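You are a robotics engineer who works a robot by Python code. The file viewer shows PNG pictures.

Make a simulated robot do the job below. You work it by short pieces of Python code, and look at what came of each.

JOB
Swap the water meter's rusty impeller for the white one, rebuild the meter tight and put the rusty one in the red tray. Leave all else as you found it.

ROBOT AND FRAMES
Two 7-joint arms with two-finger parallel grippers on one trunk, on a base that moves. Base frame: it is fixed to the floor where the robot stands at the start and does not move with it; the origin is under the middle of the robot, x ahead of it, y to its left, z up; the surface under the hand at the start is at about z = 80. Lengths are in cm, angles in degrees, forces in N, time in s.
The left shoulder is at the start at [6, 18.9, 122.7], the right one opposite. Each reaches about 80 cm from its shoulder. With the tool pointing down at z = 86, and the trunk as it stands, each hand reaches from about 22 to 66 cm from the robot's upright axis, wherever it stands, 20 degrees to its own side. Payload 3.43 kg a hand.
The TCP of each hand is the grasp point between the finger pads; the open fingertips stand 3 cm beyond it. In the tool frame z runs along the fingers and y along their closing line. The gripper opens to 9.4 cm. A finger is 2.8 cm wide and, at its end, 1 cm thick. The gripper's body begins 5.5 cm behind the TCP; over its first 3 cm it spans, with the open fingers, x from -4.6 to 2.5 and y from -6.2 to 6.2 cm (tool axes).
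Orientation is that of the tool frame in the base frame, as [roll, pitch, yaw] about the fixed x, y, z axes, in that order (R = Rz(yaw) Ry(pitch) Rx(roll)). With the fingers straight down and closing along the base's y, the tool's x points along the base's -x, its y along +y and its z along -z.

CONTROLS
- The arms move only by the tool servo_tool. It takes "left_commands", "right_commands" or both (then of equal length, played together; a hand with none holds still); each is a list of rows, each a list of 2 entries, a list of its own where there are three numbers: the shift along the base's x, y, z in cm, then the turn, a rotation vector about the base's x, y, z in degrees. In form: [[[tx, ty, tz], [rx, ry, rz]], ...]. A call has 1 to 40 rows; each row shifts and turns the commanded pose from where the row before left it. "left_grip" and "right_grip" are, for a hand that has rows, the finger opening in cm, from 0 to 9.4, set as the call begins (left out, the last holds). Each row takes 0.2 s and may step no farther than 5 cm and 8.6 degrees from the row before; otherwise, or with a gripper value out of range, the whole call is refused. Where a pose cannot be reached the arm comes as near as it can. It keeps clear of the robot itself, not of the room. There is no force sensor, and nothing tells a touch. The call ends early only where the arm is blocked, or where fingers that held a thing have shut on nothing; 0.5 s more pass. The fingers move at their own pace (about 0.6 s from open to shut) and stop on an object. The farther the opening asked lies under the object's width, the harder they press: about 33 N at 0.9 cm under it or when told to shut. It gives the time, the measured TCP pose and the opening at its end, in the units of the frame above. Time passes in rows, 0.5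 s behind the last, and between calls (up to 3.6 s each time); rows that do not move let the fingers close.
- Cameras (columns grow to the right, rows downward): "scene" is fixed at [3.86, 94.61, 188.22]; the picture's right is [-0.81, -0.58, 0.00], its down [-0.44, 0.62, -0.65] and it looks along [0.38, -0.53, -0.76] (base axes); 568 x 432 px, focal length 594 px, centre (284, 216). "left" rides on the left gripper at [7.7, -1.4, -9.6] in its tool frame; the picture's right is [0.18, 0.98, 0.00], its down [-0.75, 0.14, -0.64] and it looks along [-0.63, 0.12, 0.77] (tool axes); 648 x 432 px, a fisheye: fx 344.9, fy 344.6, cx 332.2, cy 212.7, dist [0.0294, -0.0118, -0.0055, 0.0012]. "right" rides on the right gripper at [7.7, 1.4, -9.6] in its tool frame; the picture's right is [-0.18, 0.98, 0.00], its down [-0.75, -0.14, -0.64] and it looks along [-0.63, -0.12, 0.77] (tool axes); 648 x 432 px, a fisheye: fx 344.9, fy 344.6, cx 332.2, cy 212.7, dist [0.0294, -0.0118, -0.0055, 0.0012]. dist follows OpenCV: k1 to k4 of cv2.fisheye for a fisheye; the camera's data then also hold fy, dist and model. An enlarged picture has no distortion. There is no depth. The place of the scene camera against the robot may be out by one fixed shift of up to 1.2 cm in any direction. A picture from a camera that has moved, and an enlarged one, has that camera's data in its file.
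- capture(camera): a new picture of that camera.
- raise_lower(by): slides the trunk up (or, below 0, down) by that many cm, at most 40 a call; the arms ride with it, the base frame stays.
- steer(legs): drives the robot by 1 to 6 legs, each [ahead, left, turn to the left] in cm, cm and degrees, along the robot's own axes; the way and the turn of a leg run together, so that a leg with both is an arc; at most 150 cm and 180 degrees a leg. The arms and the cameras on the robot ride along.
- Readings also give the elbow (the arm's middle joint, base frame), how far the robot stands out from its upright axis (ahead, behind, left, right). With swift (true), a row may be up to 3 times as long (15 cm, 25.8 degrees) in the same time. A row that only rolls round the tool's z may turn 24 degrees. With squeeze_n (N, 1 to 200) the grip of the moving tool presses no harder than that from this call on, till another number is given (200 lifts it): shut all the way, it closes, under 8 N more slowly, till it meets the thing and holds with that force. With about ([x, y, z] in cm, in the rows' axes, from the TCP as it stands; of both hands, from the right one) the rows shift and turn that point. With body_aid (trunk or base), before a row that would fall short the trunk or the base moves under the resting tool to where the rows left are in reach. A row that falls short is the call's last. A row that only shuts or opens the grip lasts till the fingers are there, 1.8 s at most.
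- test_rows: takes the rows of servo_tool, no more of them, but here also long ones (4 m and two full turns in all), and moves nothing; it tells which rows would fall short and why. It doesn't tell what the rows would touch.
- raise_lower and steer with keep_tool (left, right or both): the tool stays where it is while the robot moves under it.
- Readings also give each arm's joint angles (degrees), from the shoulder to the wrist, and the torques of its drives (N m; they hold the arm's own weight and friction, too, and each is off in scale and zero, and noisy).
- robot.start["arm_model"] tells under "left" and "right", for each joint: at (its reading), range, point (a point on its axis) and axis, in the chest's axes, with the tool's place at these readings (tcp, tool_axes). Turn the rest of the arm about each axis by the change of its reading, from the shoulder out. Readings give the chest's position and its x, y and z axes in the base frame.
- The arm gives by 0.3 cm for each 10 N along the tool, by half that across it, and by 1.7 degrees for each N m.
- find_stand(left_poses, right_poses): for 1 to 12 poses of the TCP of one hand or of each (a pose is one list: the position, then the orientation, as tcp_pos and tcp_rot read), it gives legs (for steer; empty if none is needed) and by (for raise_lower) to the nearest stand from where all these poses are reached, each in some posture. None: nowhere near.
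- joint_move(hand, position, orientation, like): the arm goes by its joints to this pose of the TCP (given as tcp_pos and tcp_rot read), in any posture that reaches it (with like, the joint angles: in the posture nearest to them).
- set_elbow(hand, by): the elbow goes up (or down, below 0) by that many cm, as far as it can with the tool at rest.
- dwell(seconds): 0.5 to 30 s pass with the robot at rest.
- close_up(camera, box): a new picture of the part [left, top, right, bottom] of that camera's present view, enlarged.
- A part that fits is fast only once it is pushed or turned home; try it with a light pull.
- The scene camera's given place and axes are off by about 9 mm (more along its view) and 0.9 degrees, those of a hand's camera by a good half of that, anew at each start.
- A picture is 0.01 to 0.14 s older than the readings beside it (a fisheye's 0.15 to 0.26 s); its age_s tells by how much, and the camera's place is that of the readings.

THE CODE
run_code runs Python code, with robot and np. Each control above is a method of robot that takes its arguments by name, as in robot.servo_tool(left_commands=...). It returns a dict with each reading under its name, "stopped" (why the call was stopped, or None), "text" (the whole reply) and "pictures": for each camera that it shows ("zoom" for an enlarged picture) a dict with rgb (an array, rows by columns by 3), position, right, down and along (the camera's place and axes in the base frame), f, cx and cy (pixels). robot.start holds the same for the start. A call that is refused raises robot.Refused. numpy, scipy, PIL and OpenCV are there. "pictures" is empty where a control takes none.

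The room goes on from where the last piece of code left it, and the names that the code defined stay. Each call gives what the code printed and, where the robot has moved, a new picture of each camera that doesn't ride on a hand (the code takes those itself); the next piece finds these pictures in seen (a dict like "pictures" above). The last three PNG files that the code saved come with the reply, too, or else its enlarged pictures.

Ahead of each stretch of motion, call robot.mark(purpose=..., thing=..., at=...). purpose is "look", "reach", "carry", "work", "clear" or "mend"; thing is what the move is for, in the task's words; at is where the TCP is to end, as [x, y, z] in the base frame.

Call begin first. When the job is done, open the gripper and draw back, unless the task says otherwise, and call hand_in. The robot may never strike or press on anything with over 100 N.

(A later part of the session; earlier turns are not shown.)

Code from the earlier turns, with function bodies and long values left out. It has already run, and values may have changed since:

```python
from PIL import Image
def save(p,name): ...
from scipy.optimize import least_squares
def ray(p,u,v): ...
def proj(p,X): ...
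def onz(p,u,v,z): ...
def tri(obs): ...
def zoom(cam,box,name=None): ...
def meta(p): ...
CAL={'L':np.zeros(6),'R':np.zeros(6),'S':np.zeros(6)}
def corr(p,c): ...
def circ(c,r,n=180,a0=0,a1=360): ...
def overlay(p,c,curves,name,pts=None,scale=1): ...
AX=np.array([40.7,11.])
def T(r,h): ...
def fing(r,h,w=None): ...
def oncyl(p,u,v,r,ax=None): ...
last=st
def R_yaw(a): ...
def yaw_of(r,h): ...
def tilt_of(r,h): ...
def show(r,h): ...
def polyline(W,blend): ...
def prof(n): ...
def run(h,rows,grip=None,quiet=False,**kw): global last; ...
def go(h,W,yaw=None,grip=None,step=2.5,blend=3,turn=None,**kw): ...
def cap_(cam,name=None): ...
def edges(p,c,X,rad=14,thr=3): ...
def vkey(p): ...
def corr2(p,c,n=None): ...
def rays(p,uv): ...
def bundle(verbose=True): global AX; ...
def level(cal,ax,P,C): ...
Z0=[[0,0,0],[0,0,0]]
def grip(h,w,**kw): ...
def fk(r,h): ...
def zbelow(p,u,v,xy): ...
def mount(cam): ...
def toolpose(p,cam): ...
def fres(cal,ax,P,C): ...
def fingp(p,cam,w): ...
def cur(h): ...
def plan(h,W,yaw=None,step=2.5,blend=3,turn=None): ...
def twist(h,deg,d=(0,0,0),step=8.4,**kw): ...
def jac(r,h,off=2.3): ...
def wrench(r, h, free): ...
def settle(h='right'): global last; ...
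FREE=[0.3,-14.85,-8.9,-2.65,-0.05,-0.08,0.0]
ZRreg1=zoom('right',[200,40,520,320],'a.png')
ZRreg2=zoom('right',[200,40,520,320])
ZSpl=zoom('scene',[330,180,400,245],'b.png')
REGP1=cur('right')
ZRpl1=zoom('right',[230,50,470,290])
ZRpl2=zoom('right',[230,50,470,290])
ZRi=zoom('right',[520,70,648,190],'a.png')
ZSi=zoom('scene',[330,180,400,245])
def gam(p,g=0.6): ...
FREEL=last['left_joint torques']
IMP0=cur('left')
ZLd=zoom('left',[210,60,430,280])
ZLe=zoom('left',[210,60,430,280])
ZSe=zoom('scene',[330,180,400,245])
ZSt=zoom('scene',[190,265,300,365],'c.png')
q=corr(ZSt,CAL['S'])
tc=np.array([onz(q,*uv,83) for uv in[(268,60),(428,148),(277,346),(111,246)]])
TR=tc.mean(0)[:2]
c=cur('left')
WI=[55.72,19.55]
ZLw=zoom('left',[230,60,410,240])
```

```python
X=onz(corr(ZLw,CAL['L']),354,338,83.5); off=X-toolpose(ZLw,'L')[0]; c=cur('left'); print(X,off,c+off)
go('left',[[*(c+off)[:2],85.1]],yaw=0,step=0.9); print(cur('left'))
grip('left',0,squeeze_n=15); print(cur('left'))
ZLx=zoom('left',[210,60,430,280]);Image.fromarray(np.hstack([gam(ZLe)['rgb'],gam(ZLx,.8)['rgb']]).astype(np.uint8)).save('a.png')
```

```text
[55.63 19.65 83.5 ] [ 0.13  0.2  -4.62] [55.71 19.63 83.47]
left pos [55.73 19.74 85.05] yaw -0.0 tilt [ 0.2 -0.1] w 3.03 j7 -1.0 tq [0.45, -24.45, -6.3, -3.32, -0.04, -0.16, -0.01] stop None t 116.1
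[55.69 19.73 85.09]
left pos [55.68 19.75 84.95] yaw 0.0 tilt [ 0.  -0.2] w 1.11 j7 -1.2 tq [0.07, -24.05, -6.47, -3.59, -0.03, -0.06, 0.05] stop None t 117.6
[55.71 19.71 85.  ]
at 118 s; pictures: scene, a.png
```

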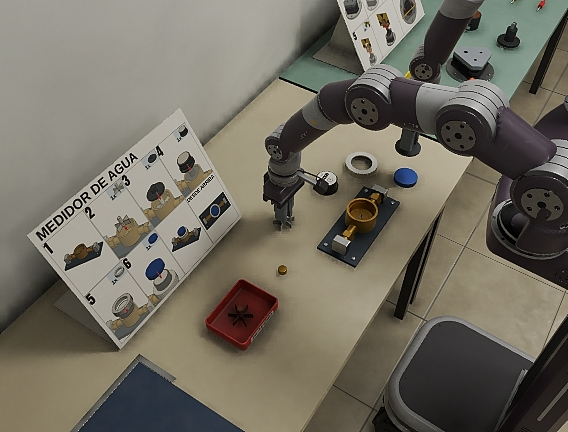

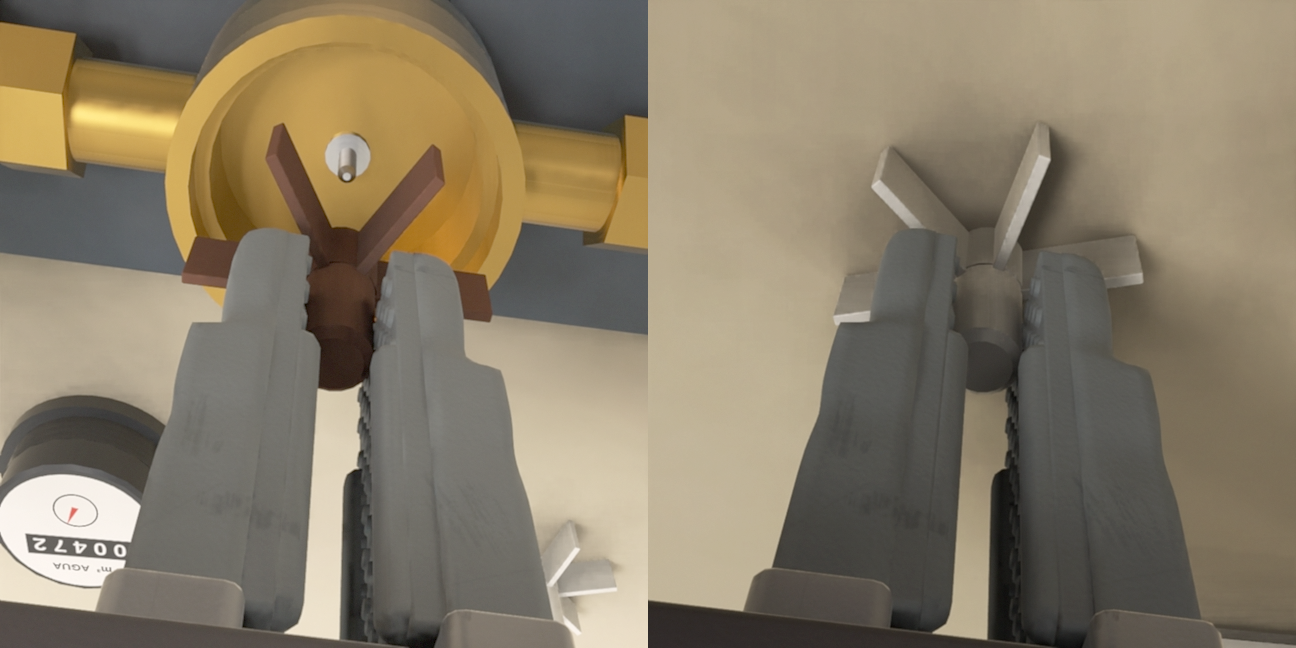

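```python
def rimfit(p,cam,name=None,arcs=((3.14,100,260),(3.62,70,110),(3.62,250,290)),zfix=None):
    q=corr(p,CAL[cam]); c=np.array([*AX,85.85])
    for rad in(14,6,4):
        E=[(r,np.array(edges(p,CAL[cam],circ(c,r,max(4,int((b-a)/4)),a,b),rad=rad,thr=1.5))) for r,a,b in arcs]; E=[e for e in E if len(e[1])]
        def res(c):
            o=[]
            for r,uv in E:
                d=rays(q,uv); X=q['position']+d*((c[2]-q['position'][2])/d[:,2])[:,None]; o+=list((np.linalg.norm(X[:,:2]-c[:2],axis=1)-r)/.03)
            return np.array(o+[(c[2]-85.85)/.05]*3)
        s=least_squares(res,c,loss='cauchy'); c=s.x
    if name: overlay(gam(p,.8),CAL[cam],[circ(c,3.14),circ(c,3.62)],name,pts=np.vstack([e[1] for e in E]))
    return c-toolpose(p,cam)[0]
print('ref',rimfit(ZLd,'L','b.png'),'ref up',rimfit(ZLe,'L'))
robot.mark(purpose='carry',thing='white impeller onto the pin in the meter',at=[40.47,10.06,88.25])
c=cur('left')
go('left',[[*c[:2],94],[40.47,10.06,94],[40.47,10.06,91.3]],yaw=0,blend=4,step=2.2)
c=settle('left')
ZLy=zoom('left',[210,50,430,270]); o=rimfit(ZLy,'L','a.png'); print(o,c+o)
```

```text
ref [ 0.02  0.04 -2.53] ref up [ 0.11  0.02 -7.55]
left pos [40.63 10.17 91.28] yaw 0.0 tilt [0.1 0.2] w 1.11 j7 15.3 tq [0.31, -17.2, -5.37, -2.21, -0.05, -0.09, 0.02] stop None t 121.7
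left pos [40.62 10.16 91.28] yaw 0.0 tilt [0.1 0.2] w 1.11 j7 15.3 tq [0.01, -17.66, -5.43, -2.13, -0.06, -0.03, 0.05] stop None t 122.2
  cur [40.58 10.11 91.33]
[-0.06 -0.05 -5.59] [40.52 10.06 85.73]
at 122 s; pictures: scene, b.png, a.png
```

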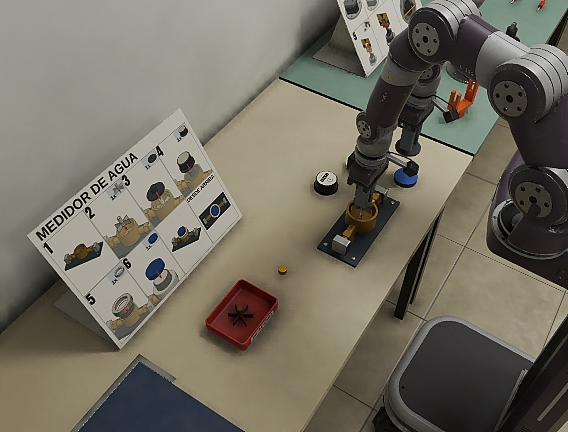

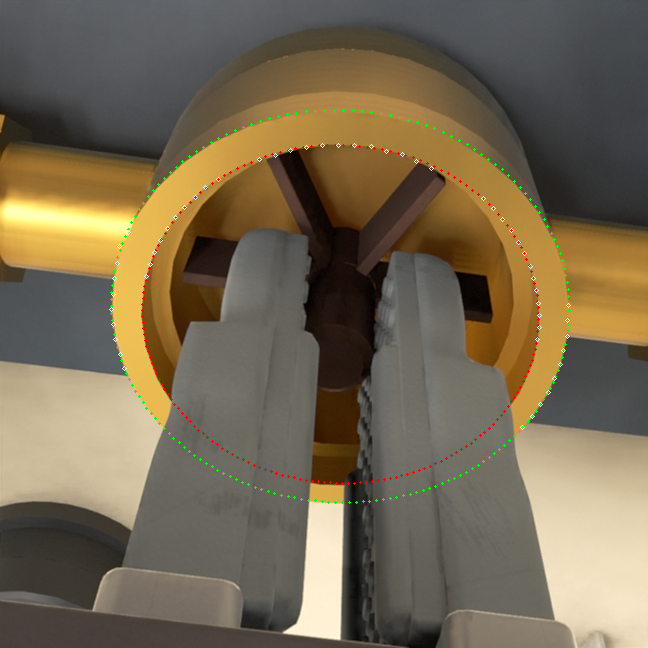

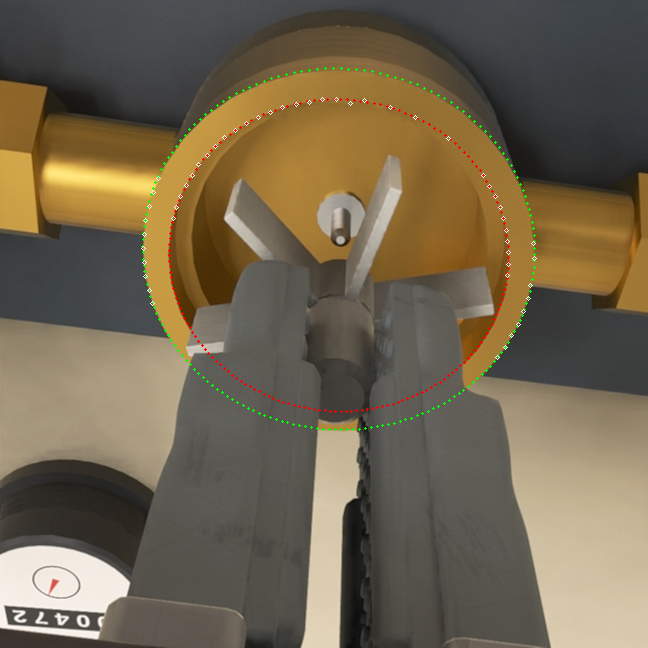

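```python
def rel(h,d,step=0.5,**kw):
    d=np.array(d,float); n=1
    while np.diff(prof(n)).max()*np.linalg.norm(d)>step: n+=1
    return run(h,[[[float(x*f) for x in d],[0,0,0]] for f in np.diff(prof(n))]+[Z0],**kw)
rel('left',[-0.08,-0.09,-1.7]); c=cur('left')
ZLy=zoom('left',[210,60,430,280]); o=rimfit(ZLy,'L','a.png'); print(c,o,c+o,wrench(last,'left',FREEL))
```

```text
left pos [40.4   9.91 89.7 ] yaw 0.0 tilt [0.1 0.2] w 1.11 j7 15.6 tq [-0.26, -18.4, -5.07, -1.73, -0.13, -0.11, 0.07] stop None t 124.0
[40.39  9.98 89.68] [ 0.04  0.03 -3.86] [40.43 10.   85.83] [-2.07 -0.3   1.47  0.16 -0.55 -0.01]
at 124 s; pictures: scene, a.png
```

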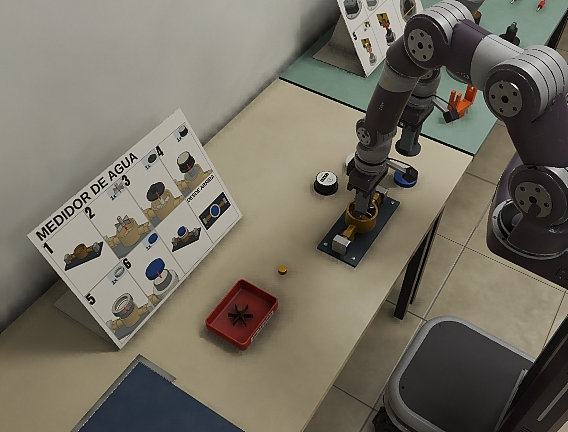

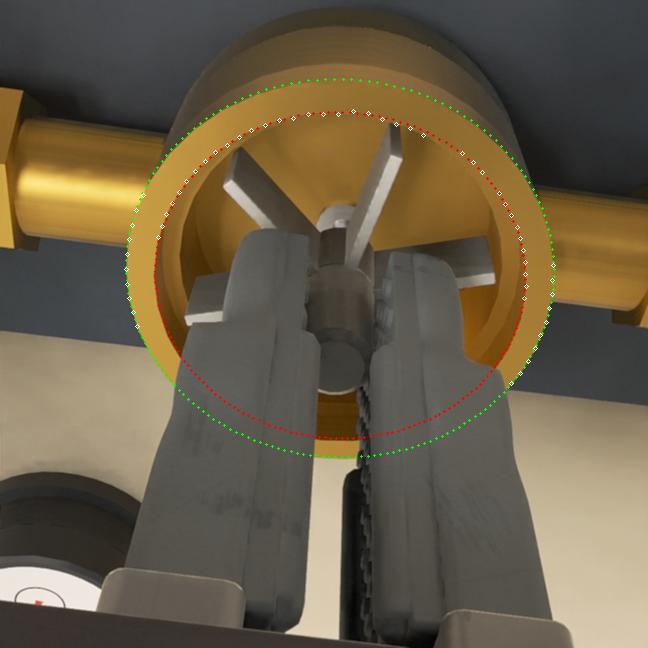

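```python
rel('left',[0.02,0.0,-1.42],step=0.25); c=cur('left')
ZLz=zoom('left',[210,60,430,280]); o=rimfit(ZLz,'L'); print(c,o,c+o,wrench(last,'left',FREEL))
Image.fromarray(np.hstack([gam(ZLd)['rgb'],gam(ZLz,.8)['rgb']]).astype(np.uint8)).save('a.png')
```

```text
left pos [40.46 10.02 88.19] yaw 0.0 tilt [0.2 0.3] w 1.11 j7 15.9 tq [-0.07, -17.64, -5.11, -1.65, 0.07, 0.04, -0.01] stop None t 125.8
[40.46 10.   88.27] [ 0.04  0.01 -2.51] [40.51 10.01 85.76] [-1.43 -0.17  0.68 -0.42 -0.11 -0.03]
at 126 s; pictures: scene, a.png
```

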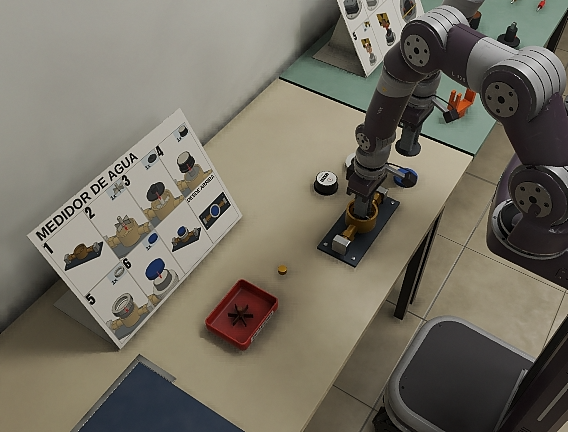

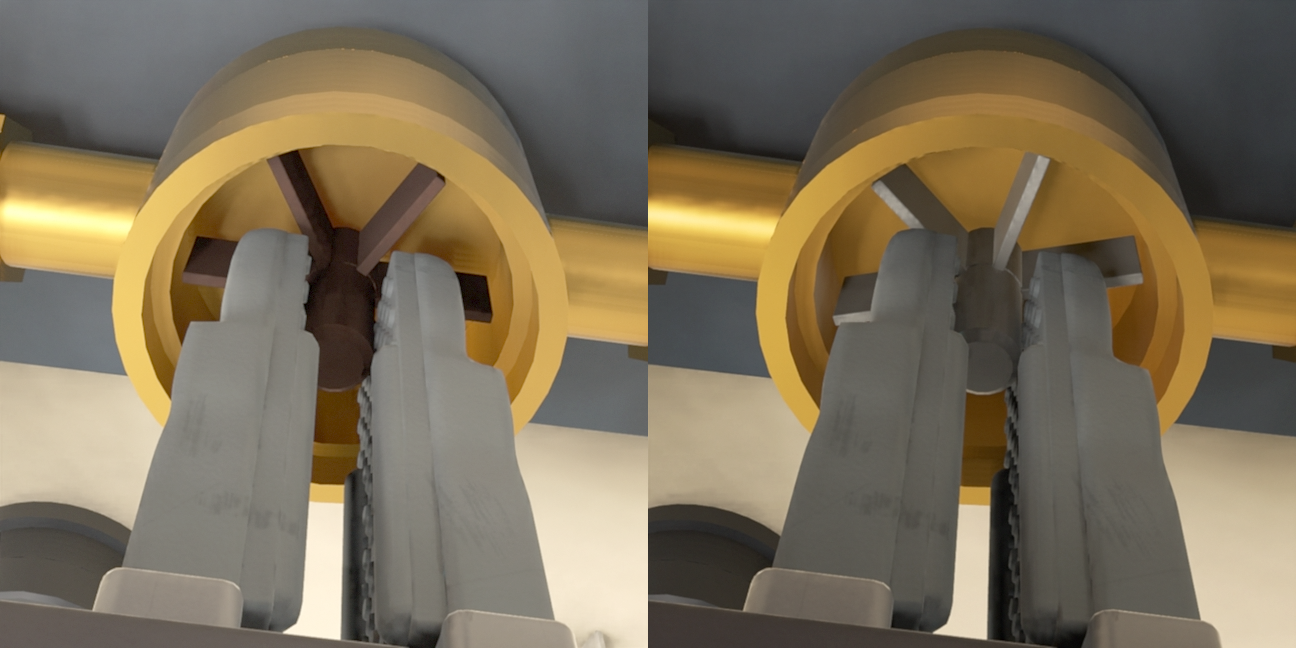

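```python
robot.mark(purpose='work',thing='press the white impeller home',at=[40.47,10.0,88.1])
rel('left',[0,0,-0.2],step=0.2); print(cur('left'),wrench(last,'left',FREEL))
robot.mark(purpose='clear',thing='white impeller',at=[43.5,32,103])
run('left',[[[0,0,0.15],[0,0,0]],Z0],2.5); c=cur('left'); print(c)
if last['left_width']>2.2:
    go('left',[[*c[:2],96],[43.5,32,103]],yaw=0,blend=4,step=3)
ZSw=zoom('scene',[330,180,400,245]); Image.fromarray(np.hstack([gam(ZSi)['rgb'],gam(ZSw)['rgb']]).astype(np.uint8)).save('a.png')
ZRw=zoom('right',[520,70,648,190]); Image.fromarray(np.hstack([ZRi['rgb'],ZRw['rgb']]).astype(np.uint8)).save('b.png')
```

```text
left pos [40.46 10.01 88.19] yaw 0.0 tilt [0.2 0.3] w 1.11 j7 16.1 tq [-0.79, -13.74, -4.34, -2.25, -0.04, -0.39, 0.08] stop None t 126.3
[40.45 10.04 88.27] [  2.62  -3.08 -11.28   0.36   0.3    0.01]
left pos [40.49  9.96 88.07] yaw 0.0 tilt [0.1 0.3] w 2.51 j7 16.2 tq [0.43, -18.16, -5.17, -1.87, 0.04, -0.05, -0.01] stop None t 127.1
[40.36  9.94 88.12]
left pos [ 43.74  32.22 103.07] yaw -0.0 tilt [ 0.2 -0.1] w 2.51 j7 -19.8 tq [-0.24, -17.88, -5.9, -3.35, -0.11, -0.14, 0.07] stop None t 130.1
at 130 s; pictures: scene, a.png, b.png
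```

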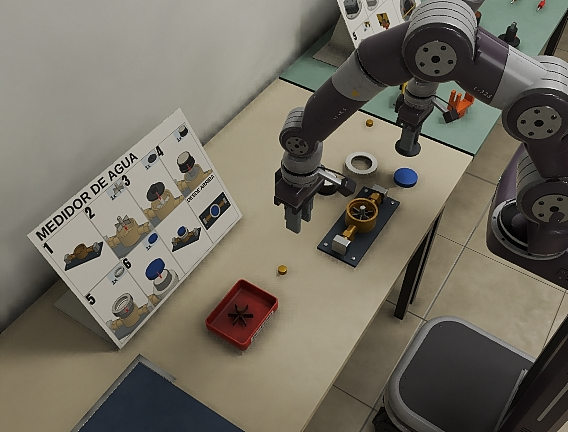

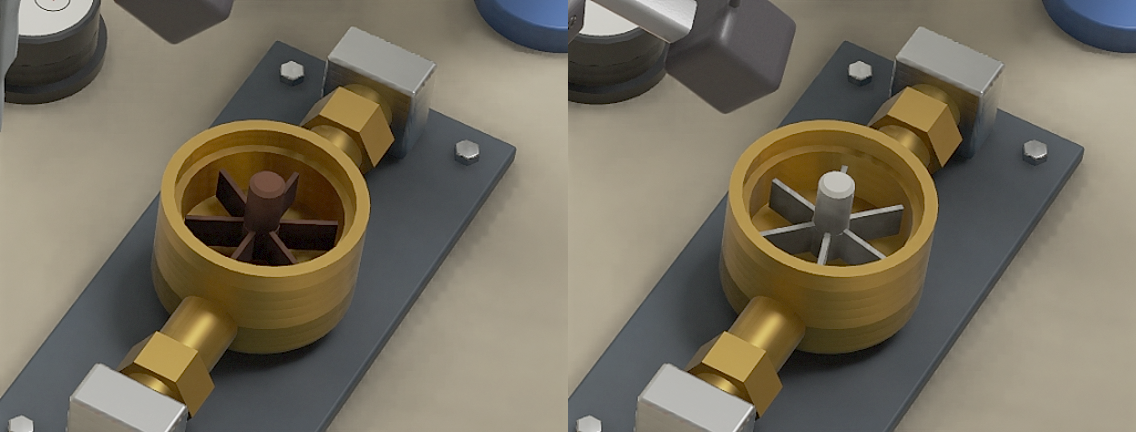

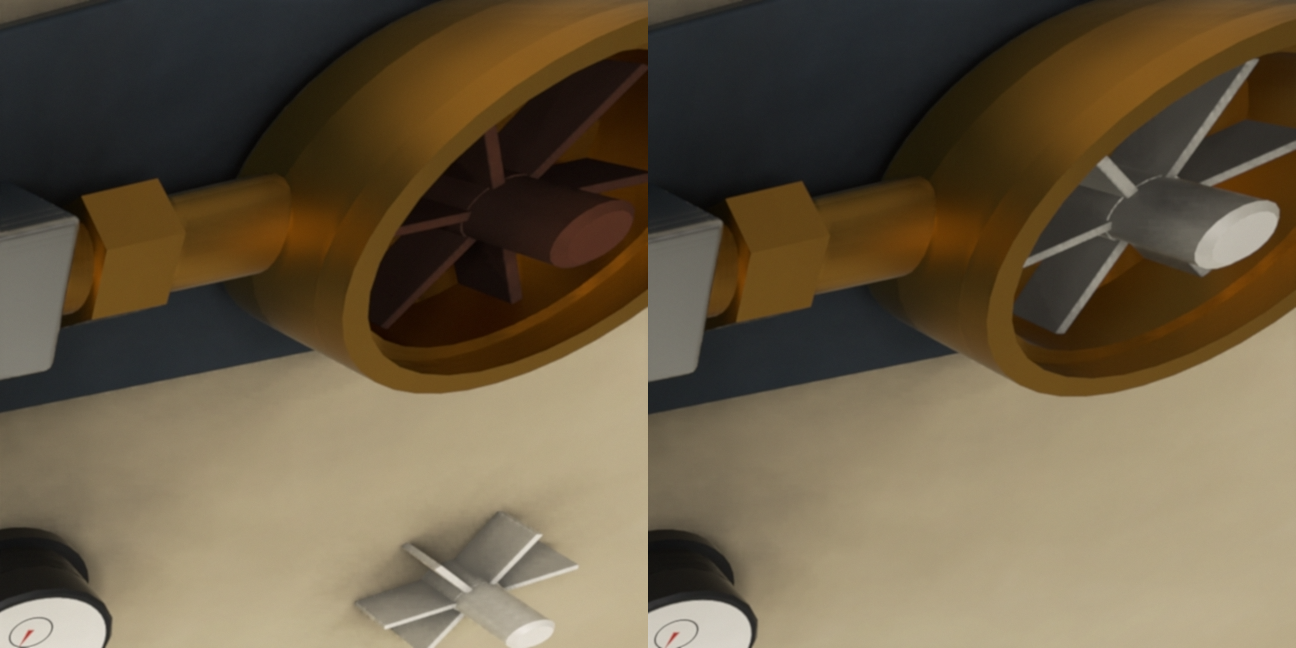

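```python
arcsP=((3.14,110,250),(3.62,85,115),(3.62,245,275))
print('ref',rimfit(ZRpl1,'R','b.png',arcs=arcsP),'ref up',rimfit(ZRpl2,'R',arcs=arcsP))
robot.mark(purpose='carry',thing='sealing plate back into the meter',at=[40.5,10.06,88.85])
go('right',[[40.5,10.05,94],[40.5,10.05,91.2]],yaw=0,blend=3,step=2.2)
c=settle()
ZRy=zoom('right',[230,50,470,290]); o=rimfit(ZRy,'R','a.png',arcs=arcsP); print(o,c+o)
```

```text
ref [ 0.04  0.01 -3.15] ref up [ 0.11 -0.01 -7.69]
right pos [40.38 10.18 91.03] yaw -0.1 tilt [0.  0.1] w 2.1 j7 40.2 tq [0.53, -14.85, -9.0, -2.7, -0.03, -0.04, 0.0] stop None t 132.9
right pos [40.38 10.16 91.03] yaw -0.1 tilt [-0.1  0.1] w 2.1 j7 40.2 tq [0.31, -14.59, -9.22, -2.86, -0.06, 0.0, 0.02] stop None t 133.4
  cur [40.31 10.12 91.19]
[ 0.23  0.02 -5.41] [40.54 10.14 85.78]
at 133 s; pictures: scene, b.png, a.png
```

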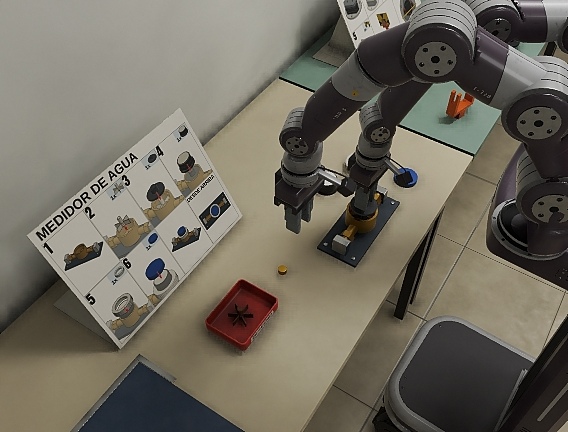

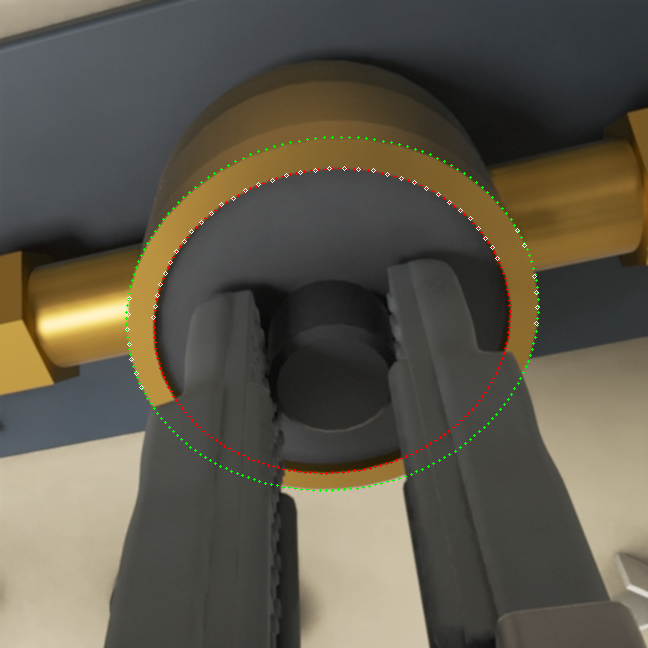

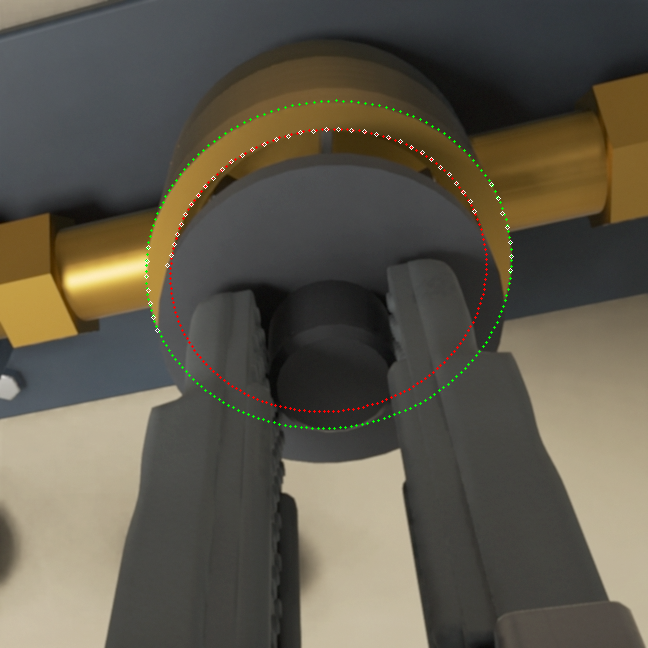

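```python
run('right',[[[0.1,0,-0.15],[0,0,0]],[[0.08,0,-0.3],[0,0,0]],[[0,0,-0.35],[0,0,0]],[[0,0,-0.3],[0,0,0]],[[0,0,-0.15],[0,0,0]],Z0]); c=cur('right')
ZRy=zoom('right',[230,50,470,290]); o=rimfit(ZRy,'R','a.png',arcs=((3.14,150,210),(3.62,85,130),(3.62,230,275))); print(c,o,c+o,wrench(last,'right',FREE))
```

```text
right pos [40.74 10.02 89.91] yaw -0.1 tilt [-0.1  0.1] w 2.1 j7 40.0 tq [0.27, -14.98, -9.05, -2.64, -0.02, -0.06, 0.01] stop None t 134.8
[40.67 10.07 89.93] [-0.08  0.02 -4.16] [40.58 10.09 85.77] [-0.21 -0.05  0.48  0.03 -0.   -0.01]
at 135 s; pictures: scene, a.png
```

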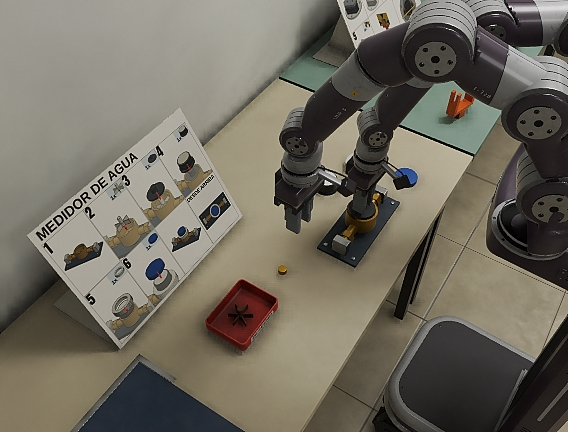

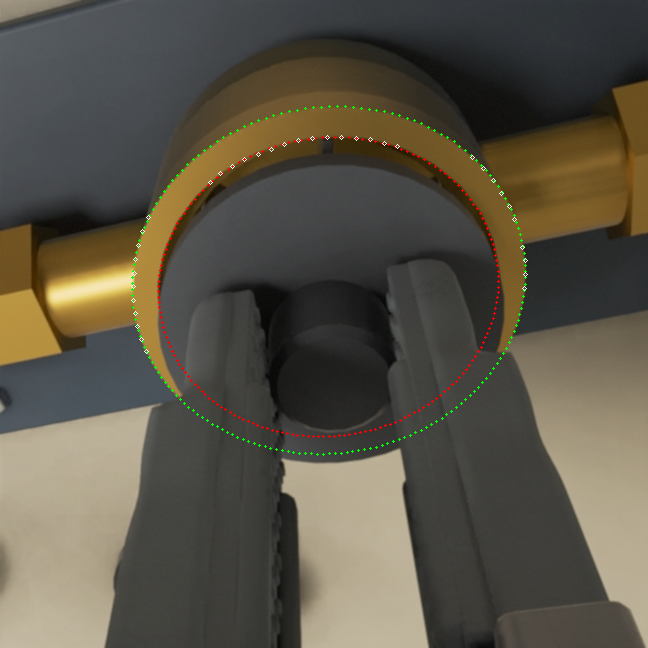

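```python
run('right',[[[-0.08,0.01,-0.05],[0,0,0]],[[0,0,-0.1],[0,0,0]]]+[[[0,0,-0.2],[0,0,0]]]*5+[Z0]); c=cur('right')
ZRy=zoom('right',[230,50,470,290]); o=rimfit(ZRy,'R',arcs=arcsP); print(c,o,c+o,wrench(last,'right',FREE))
Image.fromarray(np.hstack([ZRpl1['rgb'],ZRy['rgb']]).astype(np.uint8)).save('a.png')
```

```text
right pos [40.55 10.19 88.92] yaw -0.1 tilt [-0.1 -0.2] w 2.1 j7 40.2 tq [-0.33, -14.12, -8.28, -2.54, -0.03, -0.21, 0.04] stop None t 136.7
[40.51 10.11 88.91] [ 0.03  0.04 -3.12] [40.54 10.14 85.79] [-0.54  1.35 -2.31 -0.2  -0.21 -0.03]
at 137 s; pictures: scene, a.png
```

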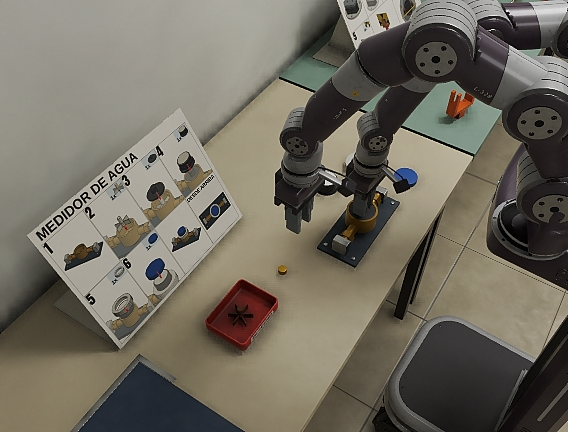

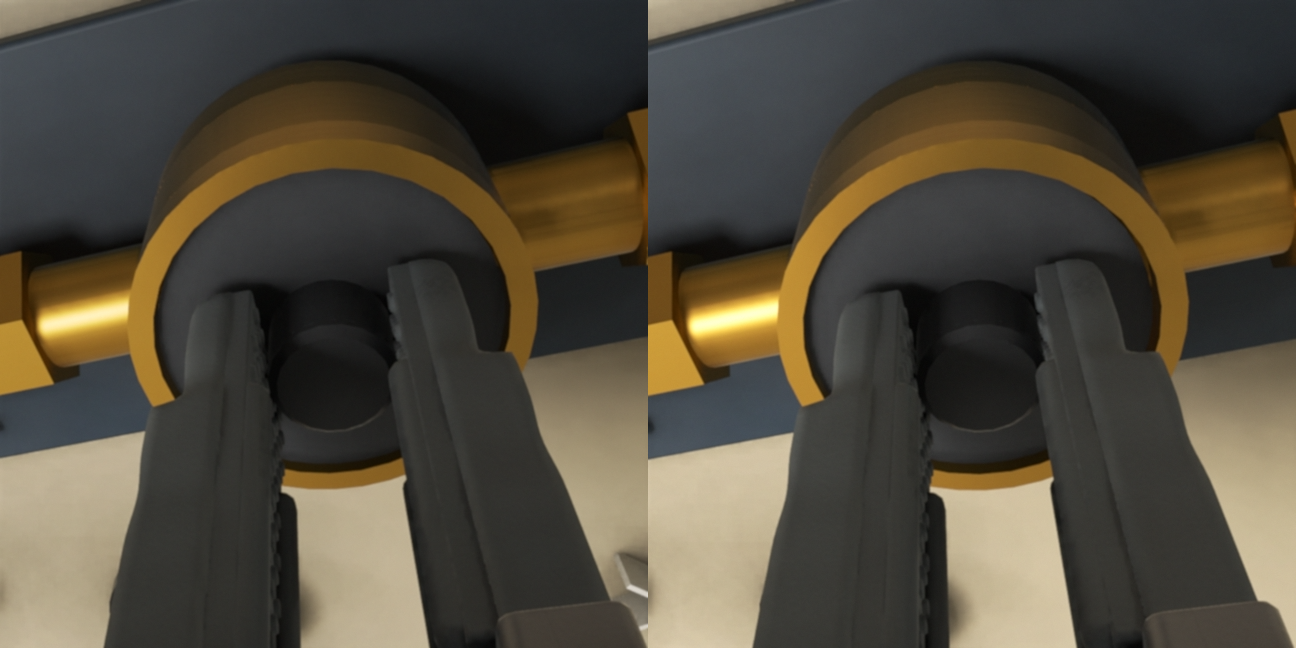

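```python
robot.mark(purpose='work',thing='press the sealing plate home',at=[40.5,10.1,88.8])
rel('right',[0,0,-0.22],step=0.25); print(cur('right'),wrench(last,'right',FREE))
robot.mark(purpose='clear',thing='sealing plate',at=[40.5,10.1,89])
run('right',[[[0,0,0.3],[0,0,0]],Z0],3.2); c=cur('right')
robot.mark(purpose='reach',thing='register on the table',at=list(map(float,REGP1)))
if last['right_width']>2.6:
    go('right',[[*c[:2],93.5],[*REGP1[:2],93],[*REGP1[:2],87.5]],yaw=0,grip=7.2,blend=3.5,step=2.2)
ZSx=zoom('scene',[330,180,400,245]); Image.fromarray(np.hstack([gam(ZSpl)['rgb'],gam(ZSx)['rgb']]).astype(np.uint8)).save('a.png')
ZRx=zoom('right',[230,50,470,290]); overlay(ZRx,CAL['R'],[circ([*REGP1[:2],83.15],2.62),circ([*REGP1[:2],83.15],2.38)],'b.png'); print(cur('right'))
```

```text
right pos [40.55 10.19 88.91] yaw -0.1 tilt [-0.1 -0.2] w 2.1 j7 40.3 tq [0.05, -11.39, -7.36, -2.43, 0.04, -0.31, -0.01] stop None t 137.2
[40.5  10.1  88.88] [ 2.09  2.48 -8.28 -0.25  0.41  0.01]
right pos [40.63 10.13 88.74] yaw -0.1 tilt [-0.1 -0.2] w 3.23 j7 40.4 tq [0.36, -15.05, -8.79, -2.59, 0.02, -0.09, -0.02] stop None t 137.9
right pos [53.9   3.83 87.54] yaw -0.2 tilt [ 0.1 -0.1] w 7.21 j7 25.7 tq [0.33, -17.14, -9.92, -3.71, -0.03, -0.07, 0.03] stop None t 140.8
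[53.85  3.89 87.56]
at 141 s; pictures: scene, a.png, b.png
```

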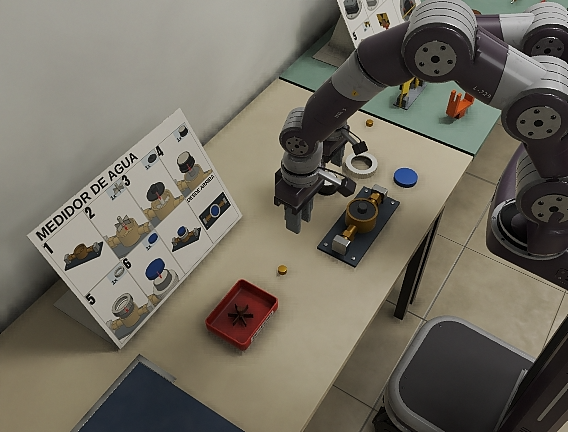

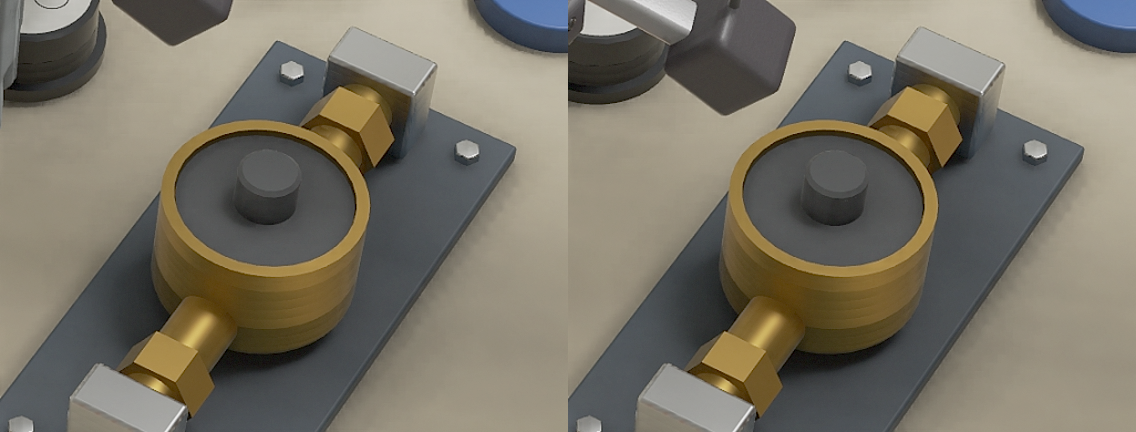

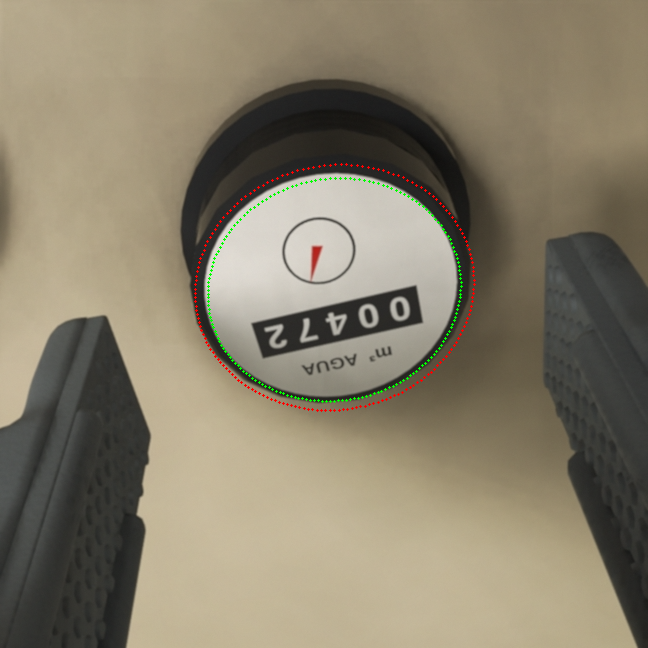

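```python
def circfit(p,cam,c0,r,arcs=((0,360),),sz=0.1,rads=(14,6,4),name=None):
    q=corr(p,CAL[cam]); c=np.array(c0,float)
    for rad in rads:
        uv=np.array(sum([edges(p,CAL[cam],circ(c,r,max(4,int((b-a)/5)),a,b),rad=rad,thr=1.5) for a,b in arcs],[]))
        d=rays(q,uv)
        def res(c):
            X=q['position']+d*((c[2]-q['position'][2])/d[:,2])[:,None]
            return np.concatenate([(np.linalg.norm(X[:,:2]-c[:2],axis=1)-r)/.03,[(c[2]-c0[2])/sz]])
        c=least_squares(res,c,loss='cauchy').x
    if name: overlay(gam(p,.8),CAL[cam],[circ(c,r)],name,pts=uv)
    return c-toolpose(p,cam)[0]
go('right',[[53.86,3.96,84.25]],yaw=0,step=1.0)
grip('right',0,squeeze_n=25); c=cur('right')
robot.mark(purpose='carry',thing='register back onto the meter',at=[40.53,10.06,89.7])
go('right',[[*c[:2],95.2],[40.53,10.08,95.2],[40.53,10.08,92.2]],yaw=0,blend=3.5,step=2.2)
c=settle()
ZRy=zoom('right',[200,40,520,320]); arcsR=((3.14,140,220),(3.62,100,130),(3.62,230,260))
for p in(ZRreg1,ZRreg2,ZRy):
    d=circfit(p,'R',toolpose(p,'R')[0]+[0,0,-1.15],2.4,name='b.png'); o=rimfit(p,'R','a.png',arcs=arcsR); print('dial',d,'rim',o,'diff',o-d)
print(c+o)
```

```text
right pos [53.92  4.07 84.25] yaw 0.3 tilt [ 0.1 -0.1] w 7.21 j7 25.3 tq [0.3, -17.17, -9.78, -3.73, -0.02, -0.07, 0.0] stop None t 142.6
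right pos [53.92  4.07 84.23] yaw 0.3 tilt [ 0.2 -0.1] w 5.31 j7 25.4 tq [0.36, -16.97, -9.91, -3.9, 0.07, -0.09, -0.02] stop None t 143.7
right pos [40.66 10.07 92.12] yaw 0.3 tilt [0.1 0.1] w 5.31 j7 39.5 tq [0.53, -14.9, -9.14, -2.87, -0.02, -0.05, -0.03] stop None t 146.9
right pos [40.69 10.07 92.13] yaw 0.3 tilt [0.1 0.1] w 5.31 j7 39.4 tq [0.33, -14.6, -9.49, -3.01, -0.05, -0.02, 0.02] stop None t 147.4
  cur [40.61 10.07 92.18]
dial [-0.14  0.02 -0.95] rim [-0.02  0.13 -3.88] diff [ 0.11  0.1  -2.93]
dial [-0.13  0.03 -0.95] rim [ 0.01  0.03 -8.67] diff [ 0.15  0.01 -7.72]
dial [-0.15  0.01 -0.9 ] rim [ 0.04 -0.   -6.39] diff [ 0.19 -0.01 -5.48]
[40.65 10.07 85.79]
at 147 s; pictures: scene, b.png, a.png
```

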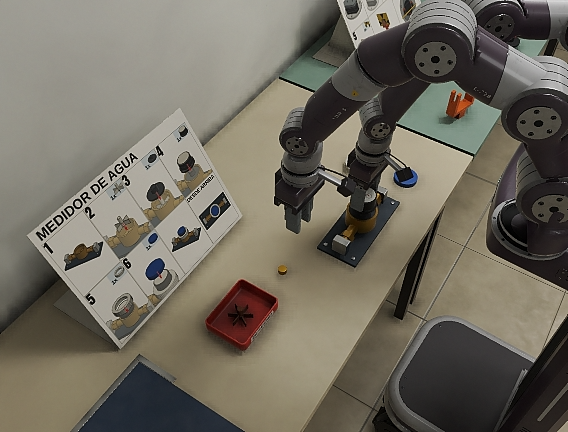

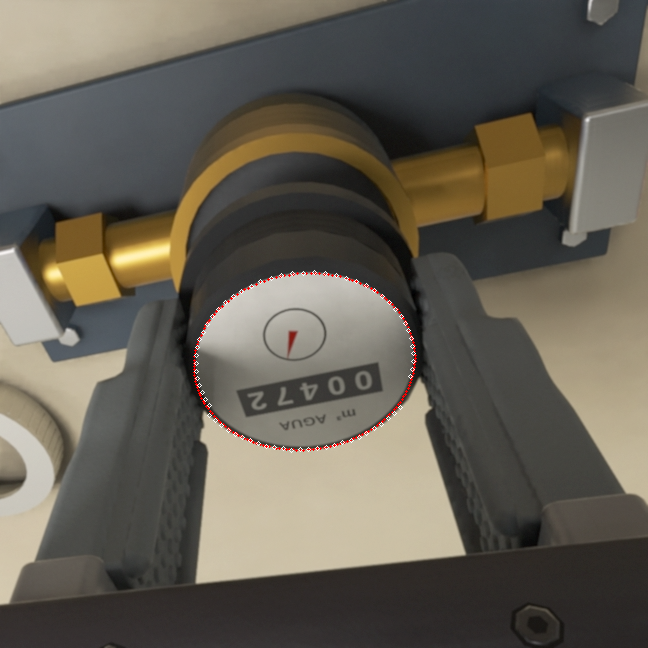

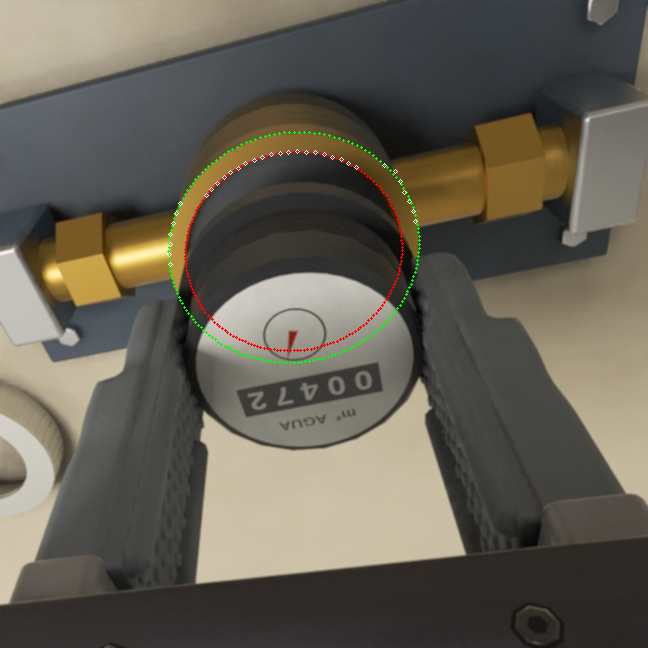

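```python
rel('right',[0.0,0.04,-1.55],step=0.35); c=cur('right')
ZRy=zoom('right',[200,40,520,320]); o=rimfit(ZRy,'R',arcs=arcsR); w=wrench(last,'right',FREE); print(c,o,w)
if w[2]>-5 and np.abs(o[:2]-[0,0.05]).max()<0.2:
    dxy=0.6*(o[:2]-[-0.02,0.06])
    run('right',[[[float(dxy[0]),float(dxy[1]),-0.1],[0,0,0]]]+[[[0,0,float((o[2]+3.83-0.05)/5)],[0,0,0]]]*5+[Z0]); c=cur('right')
    ZRy=zoom('right',[200,40,520,320]); o=rimfit(ZRy,'R',arcs=arcsR); w=wrench(last,'right',FREE); print(c,o,w)
Image.fromarray(np.hstack([ZRreg1['rgb'],ZRy['rgb']]).astype(np.uint8)).save('a.png')
```

```text
right pos [40.56 10.2  90.97] yaw 0.4 tilt [0.4 0.1] w 5.31 j7 40.1 tq [-0.18, -10.82, -6.49, -1.9, 0.05, -0.14, 0.04] stop None t 149.1
[40.52 10.2  90.95] [-0.   -0.03 -5.08] [ 1.09  2.37 -9.17 -0.36  0.27 -0.04]
at 149 s; pictures: scene, a.png
```

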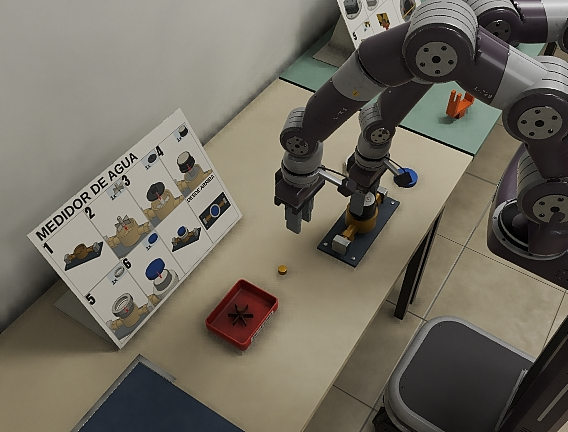

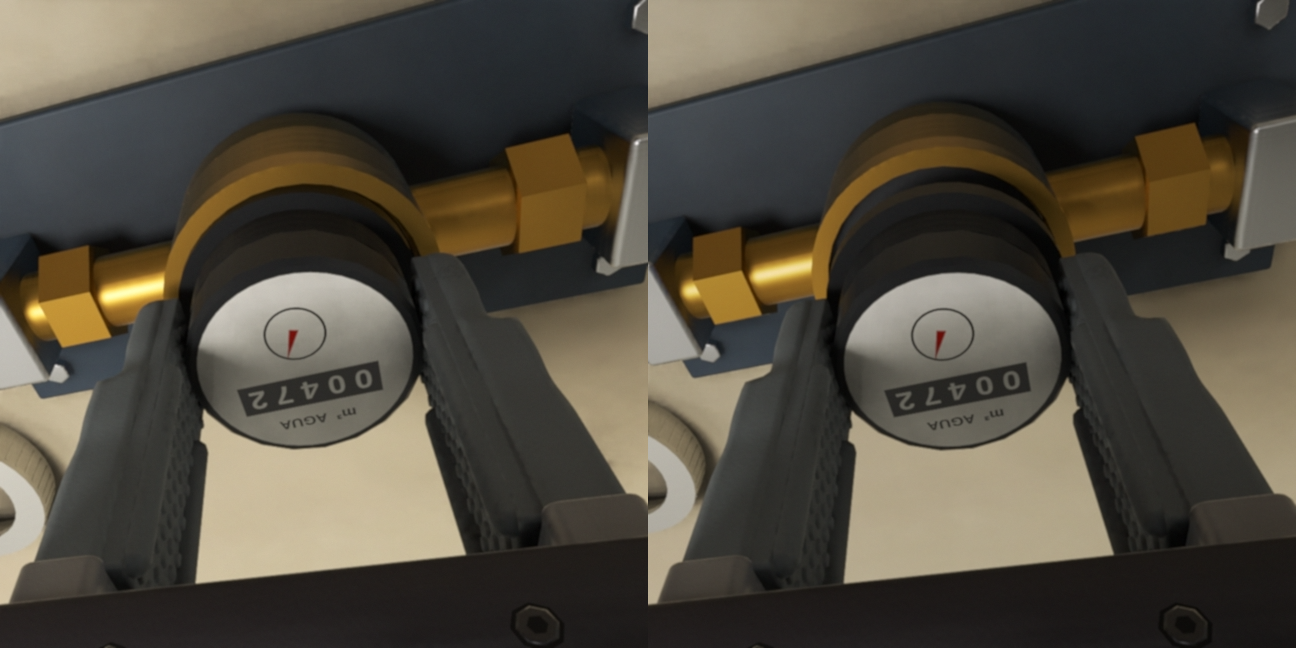

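```python
run('right',[[[-0.03,-0.09,0.15],[0,0,0]],[[0,-0.09,0.0],[0,0,0]],Z0,Z0]); c=cur('right')
ZRy=zoom('right',[200,40,520,320]); o=rimfit(ZRy,'R',arcs=arcsR); w=wrench(last,'right',FREE); print(c,o,w)
Image.fromarray(np.hstack([ZRreg1['rgb'],ZRy['rgb']]).astype(np.uint8)).save('a.png')
save(gam(zoom('left',[20,0,160,80])),'b.png')
```

```text
right pos [40.52  9.96 90.73] yaw 0.3 tilt [-0.   0.2] w 5.31 j7 39.3 tq [-0.06, -15.04, -9.3, -2.77, -0.1, -0.05, 0.05] stop None t 150.0
[40.49  9.97 90.74] [ 0.05  0.13 -4.84] [-0.4   0.71  0.81 -0.28 -0.15 -0.04]
at 150 s; pictures: scene, a.png, b.png
```

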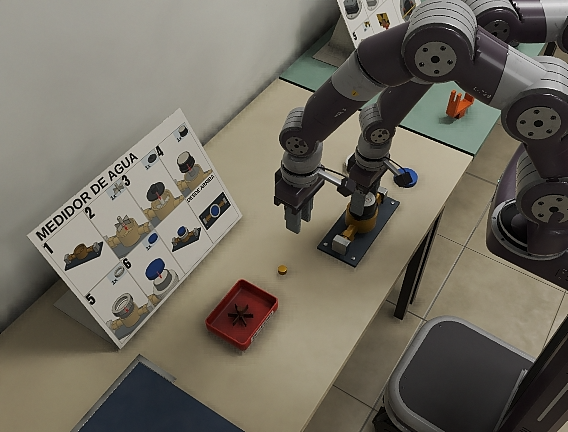

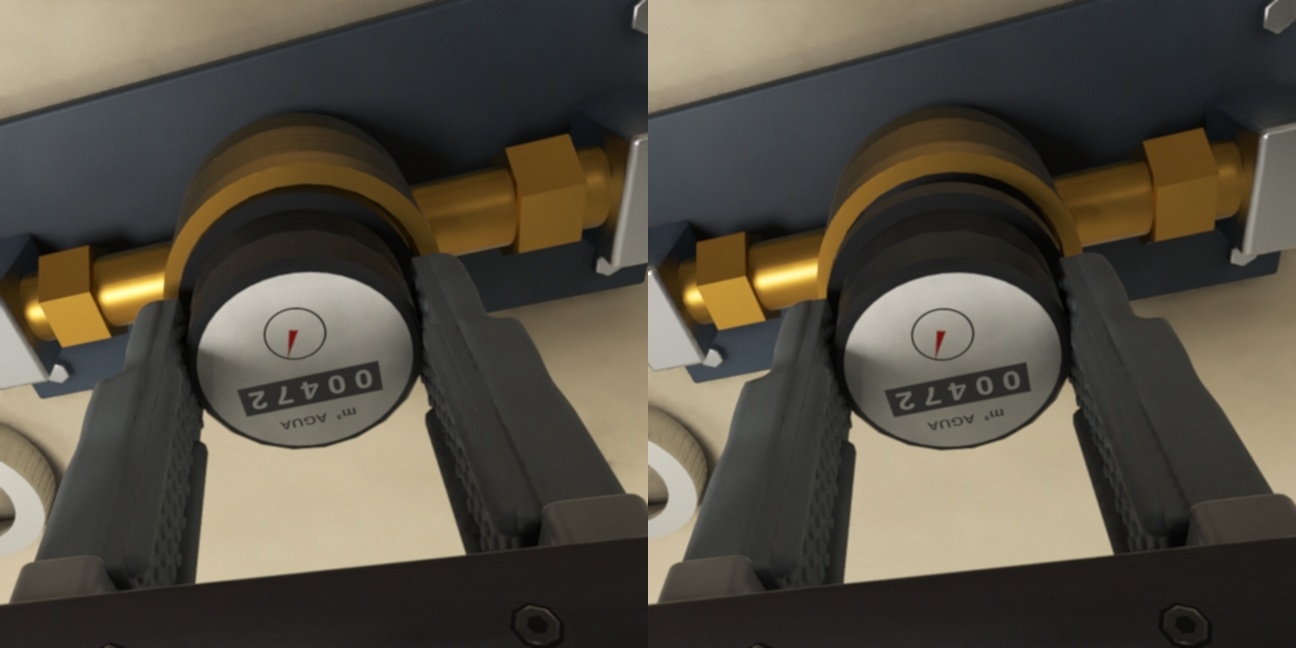

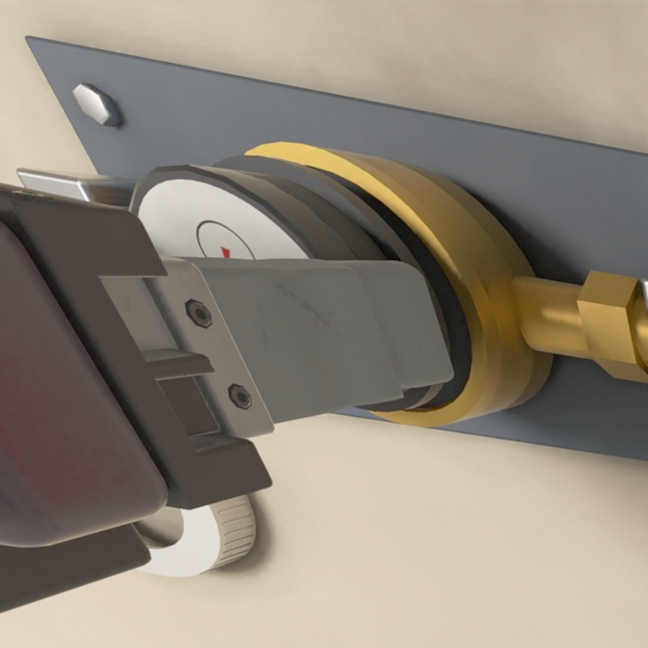

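```python
run('right',[[[0.03,0.02,-0.15],[0,0,0]]]+[[[0,0,-0.2],[0,0,0]]]*5+[Z0]); c=cur('right')
ZRy=zoom('right',[200,40,520,320]); o=rimfit(ZRy,'R',arcs=arcsR); w=wrench(last,'right',FREE); print(c,o,w)
Image.fromarray(np.hstack([ZRreg1['rgb'],ZRy['rgb']]).astype(np.uint8)).save('a.png')
```

```text
right pos [40.53 10.22 89.72] yaw 0.3 tilt [-0.   0.2] w 5.31 j7 39.4 tq [0.35, -14.87, -9.08, -2.74, 0.08, -0.07, -0.03] stop None t 151.5
[40.54 10.08 89.73] [-0.01  0.04 -3.85] [0.25 0.12 0.2  0.18 0.24 0.02]
at 152 s; pictures: scene, a.png
```

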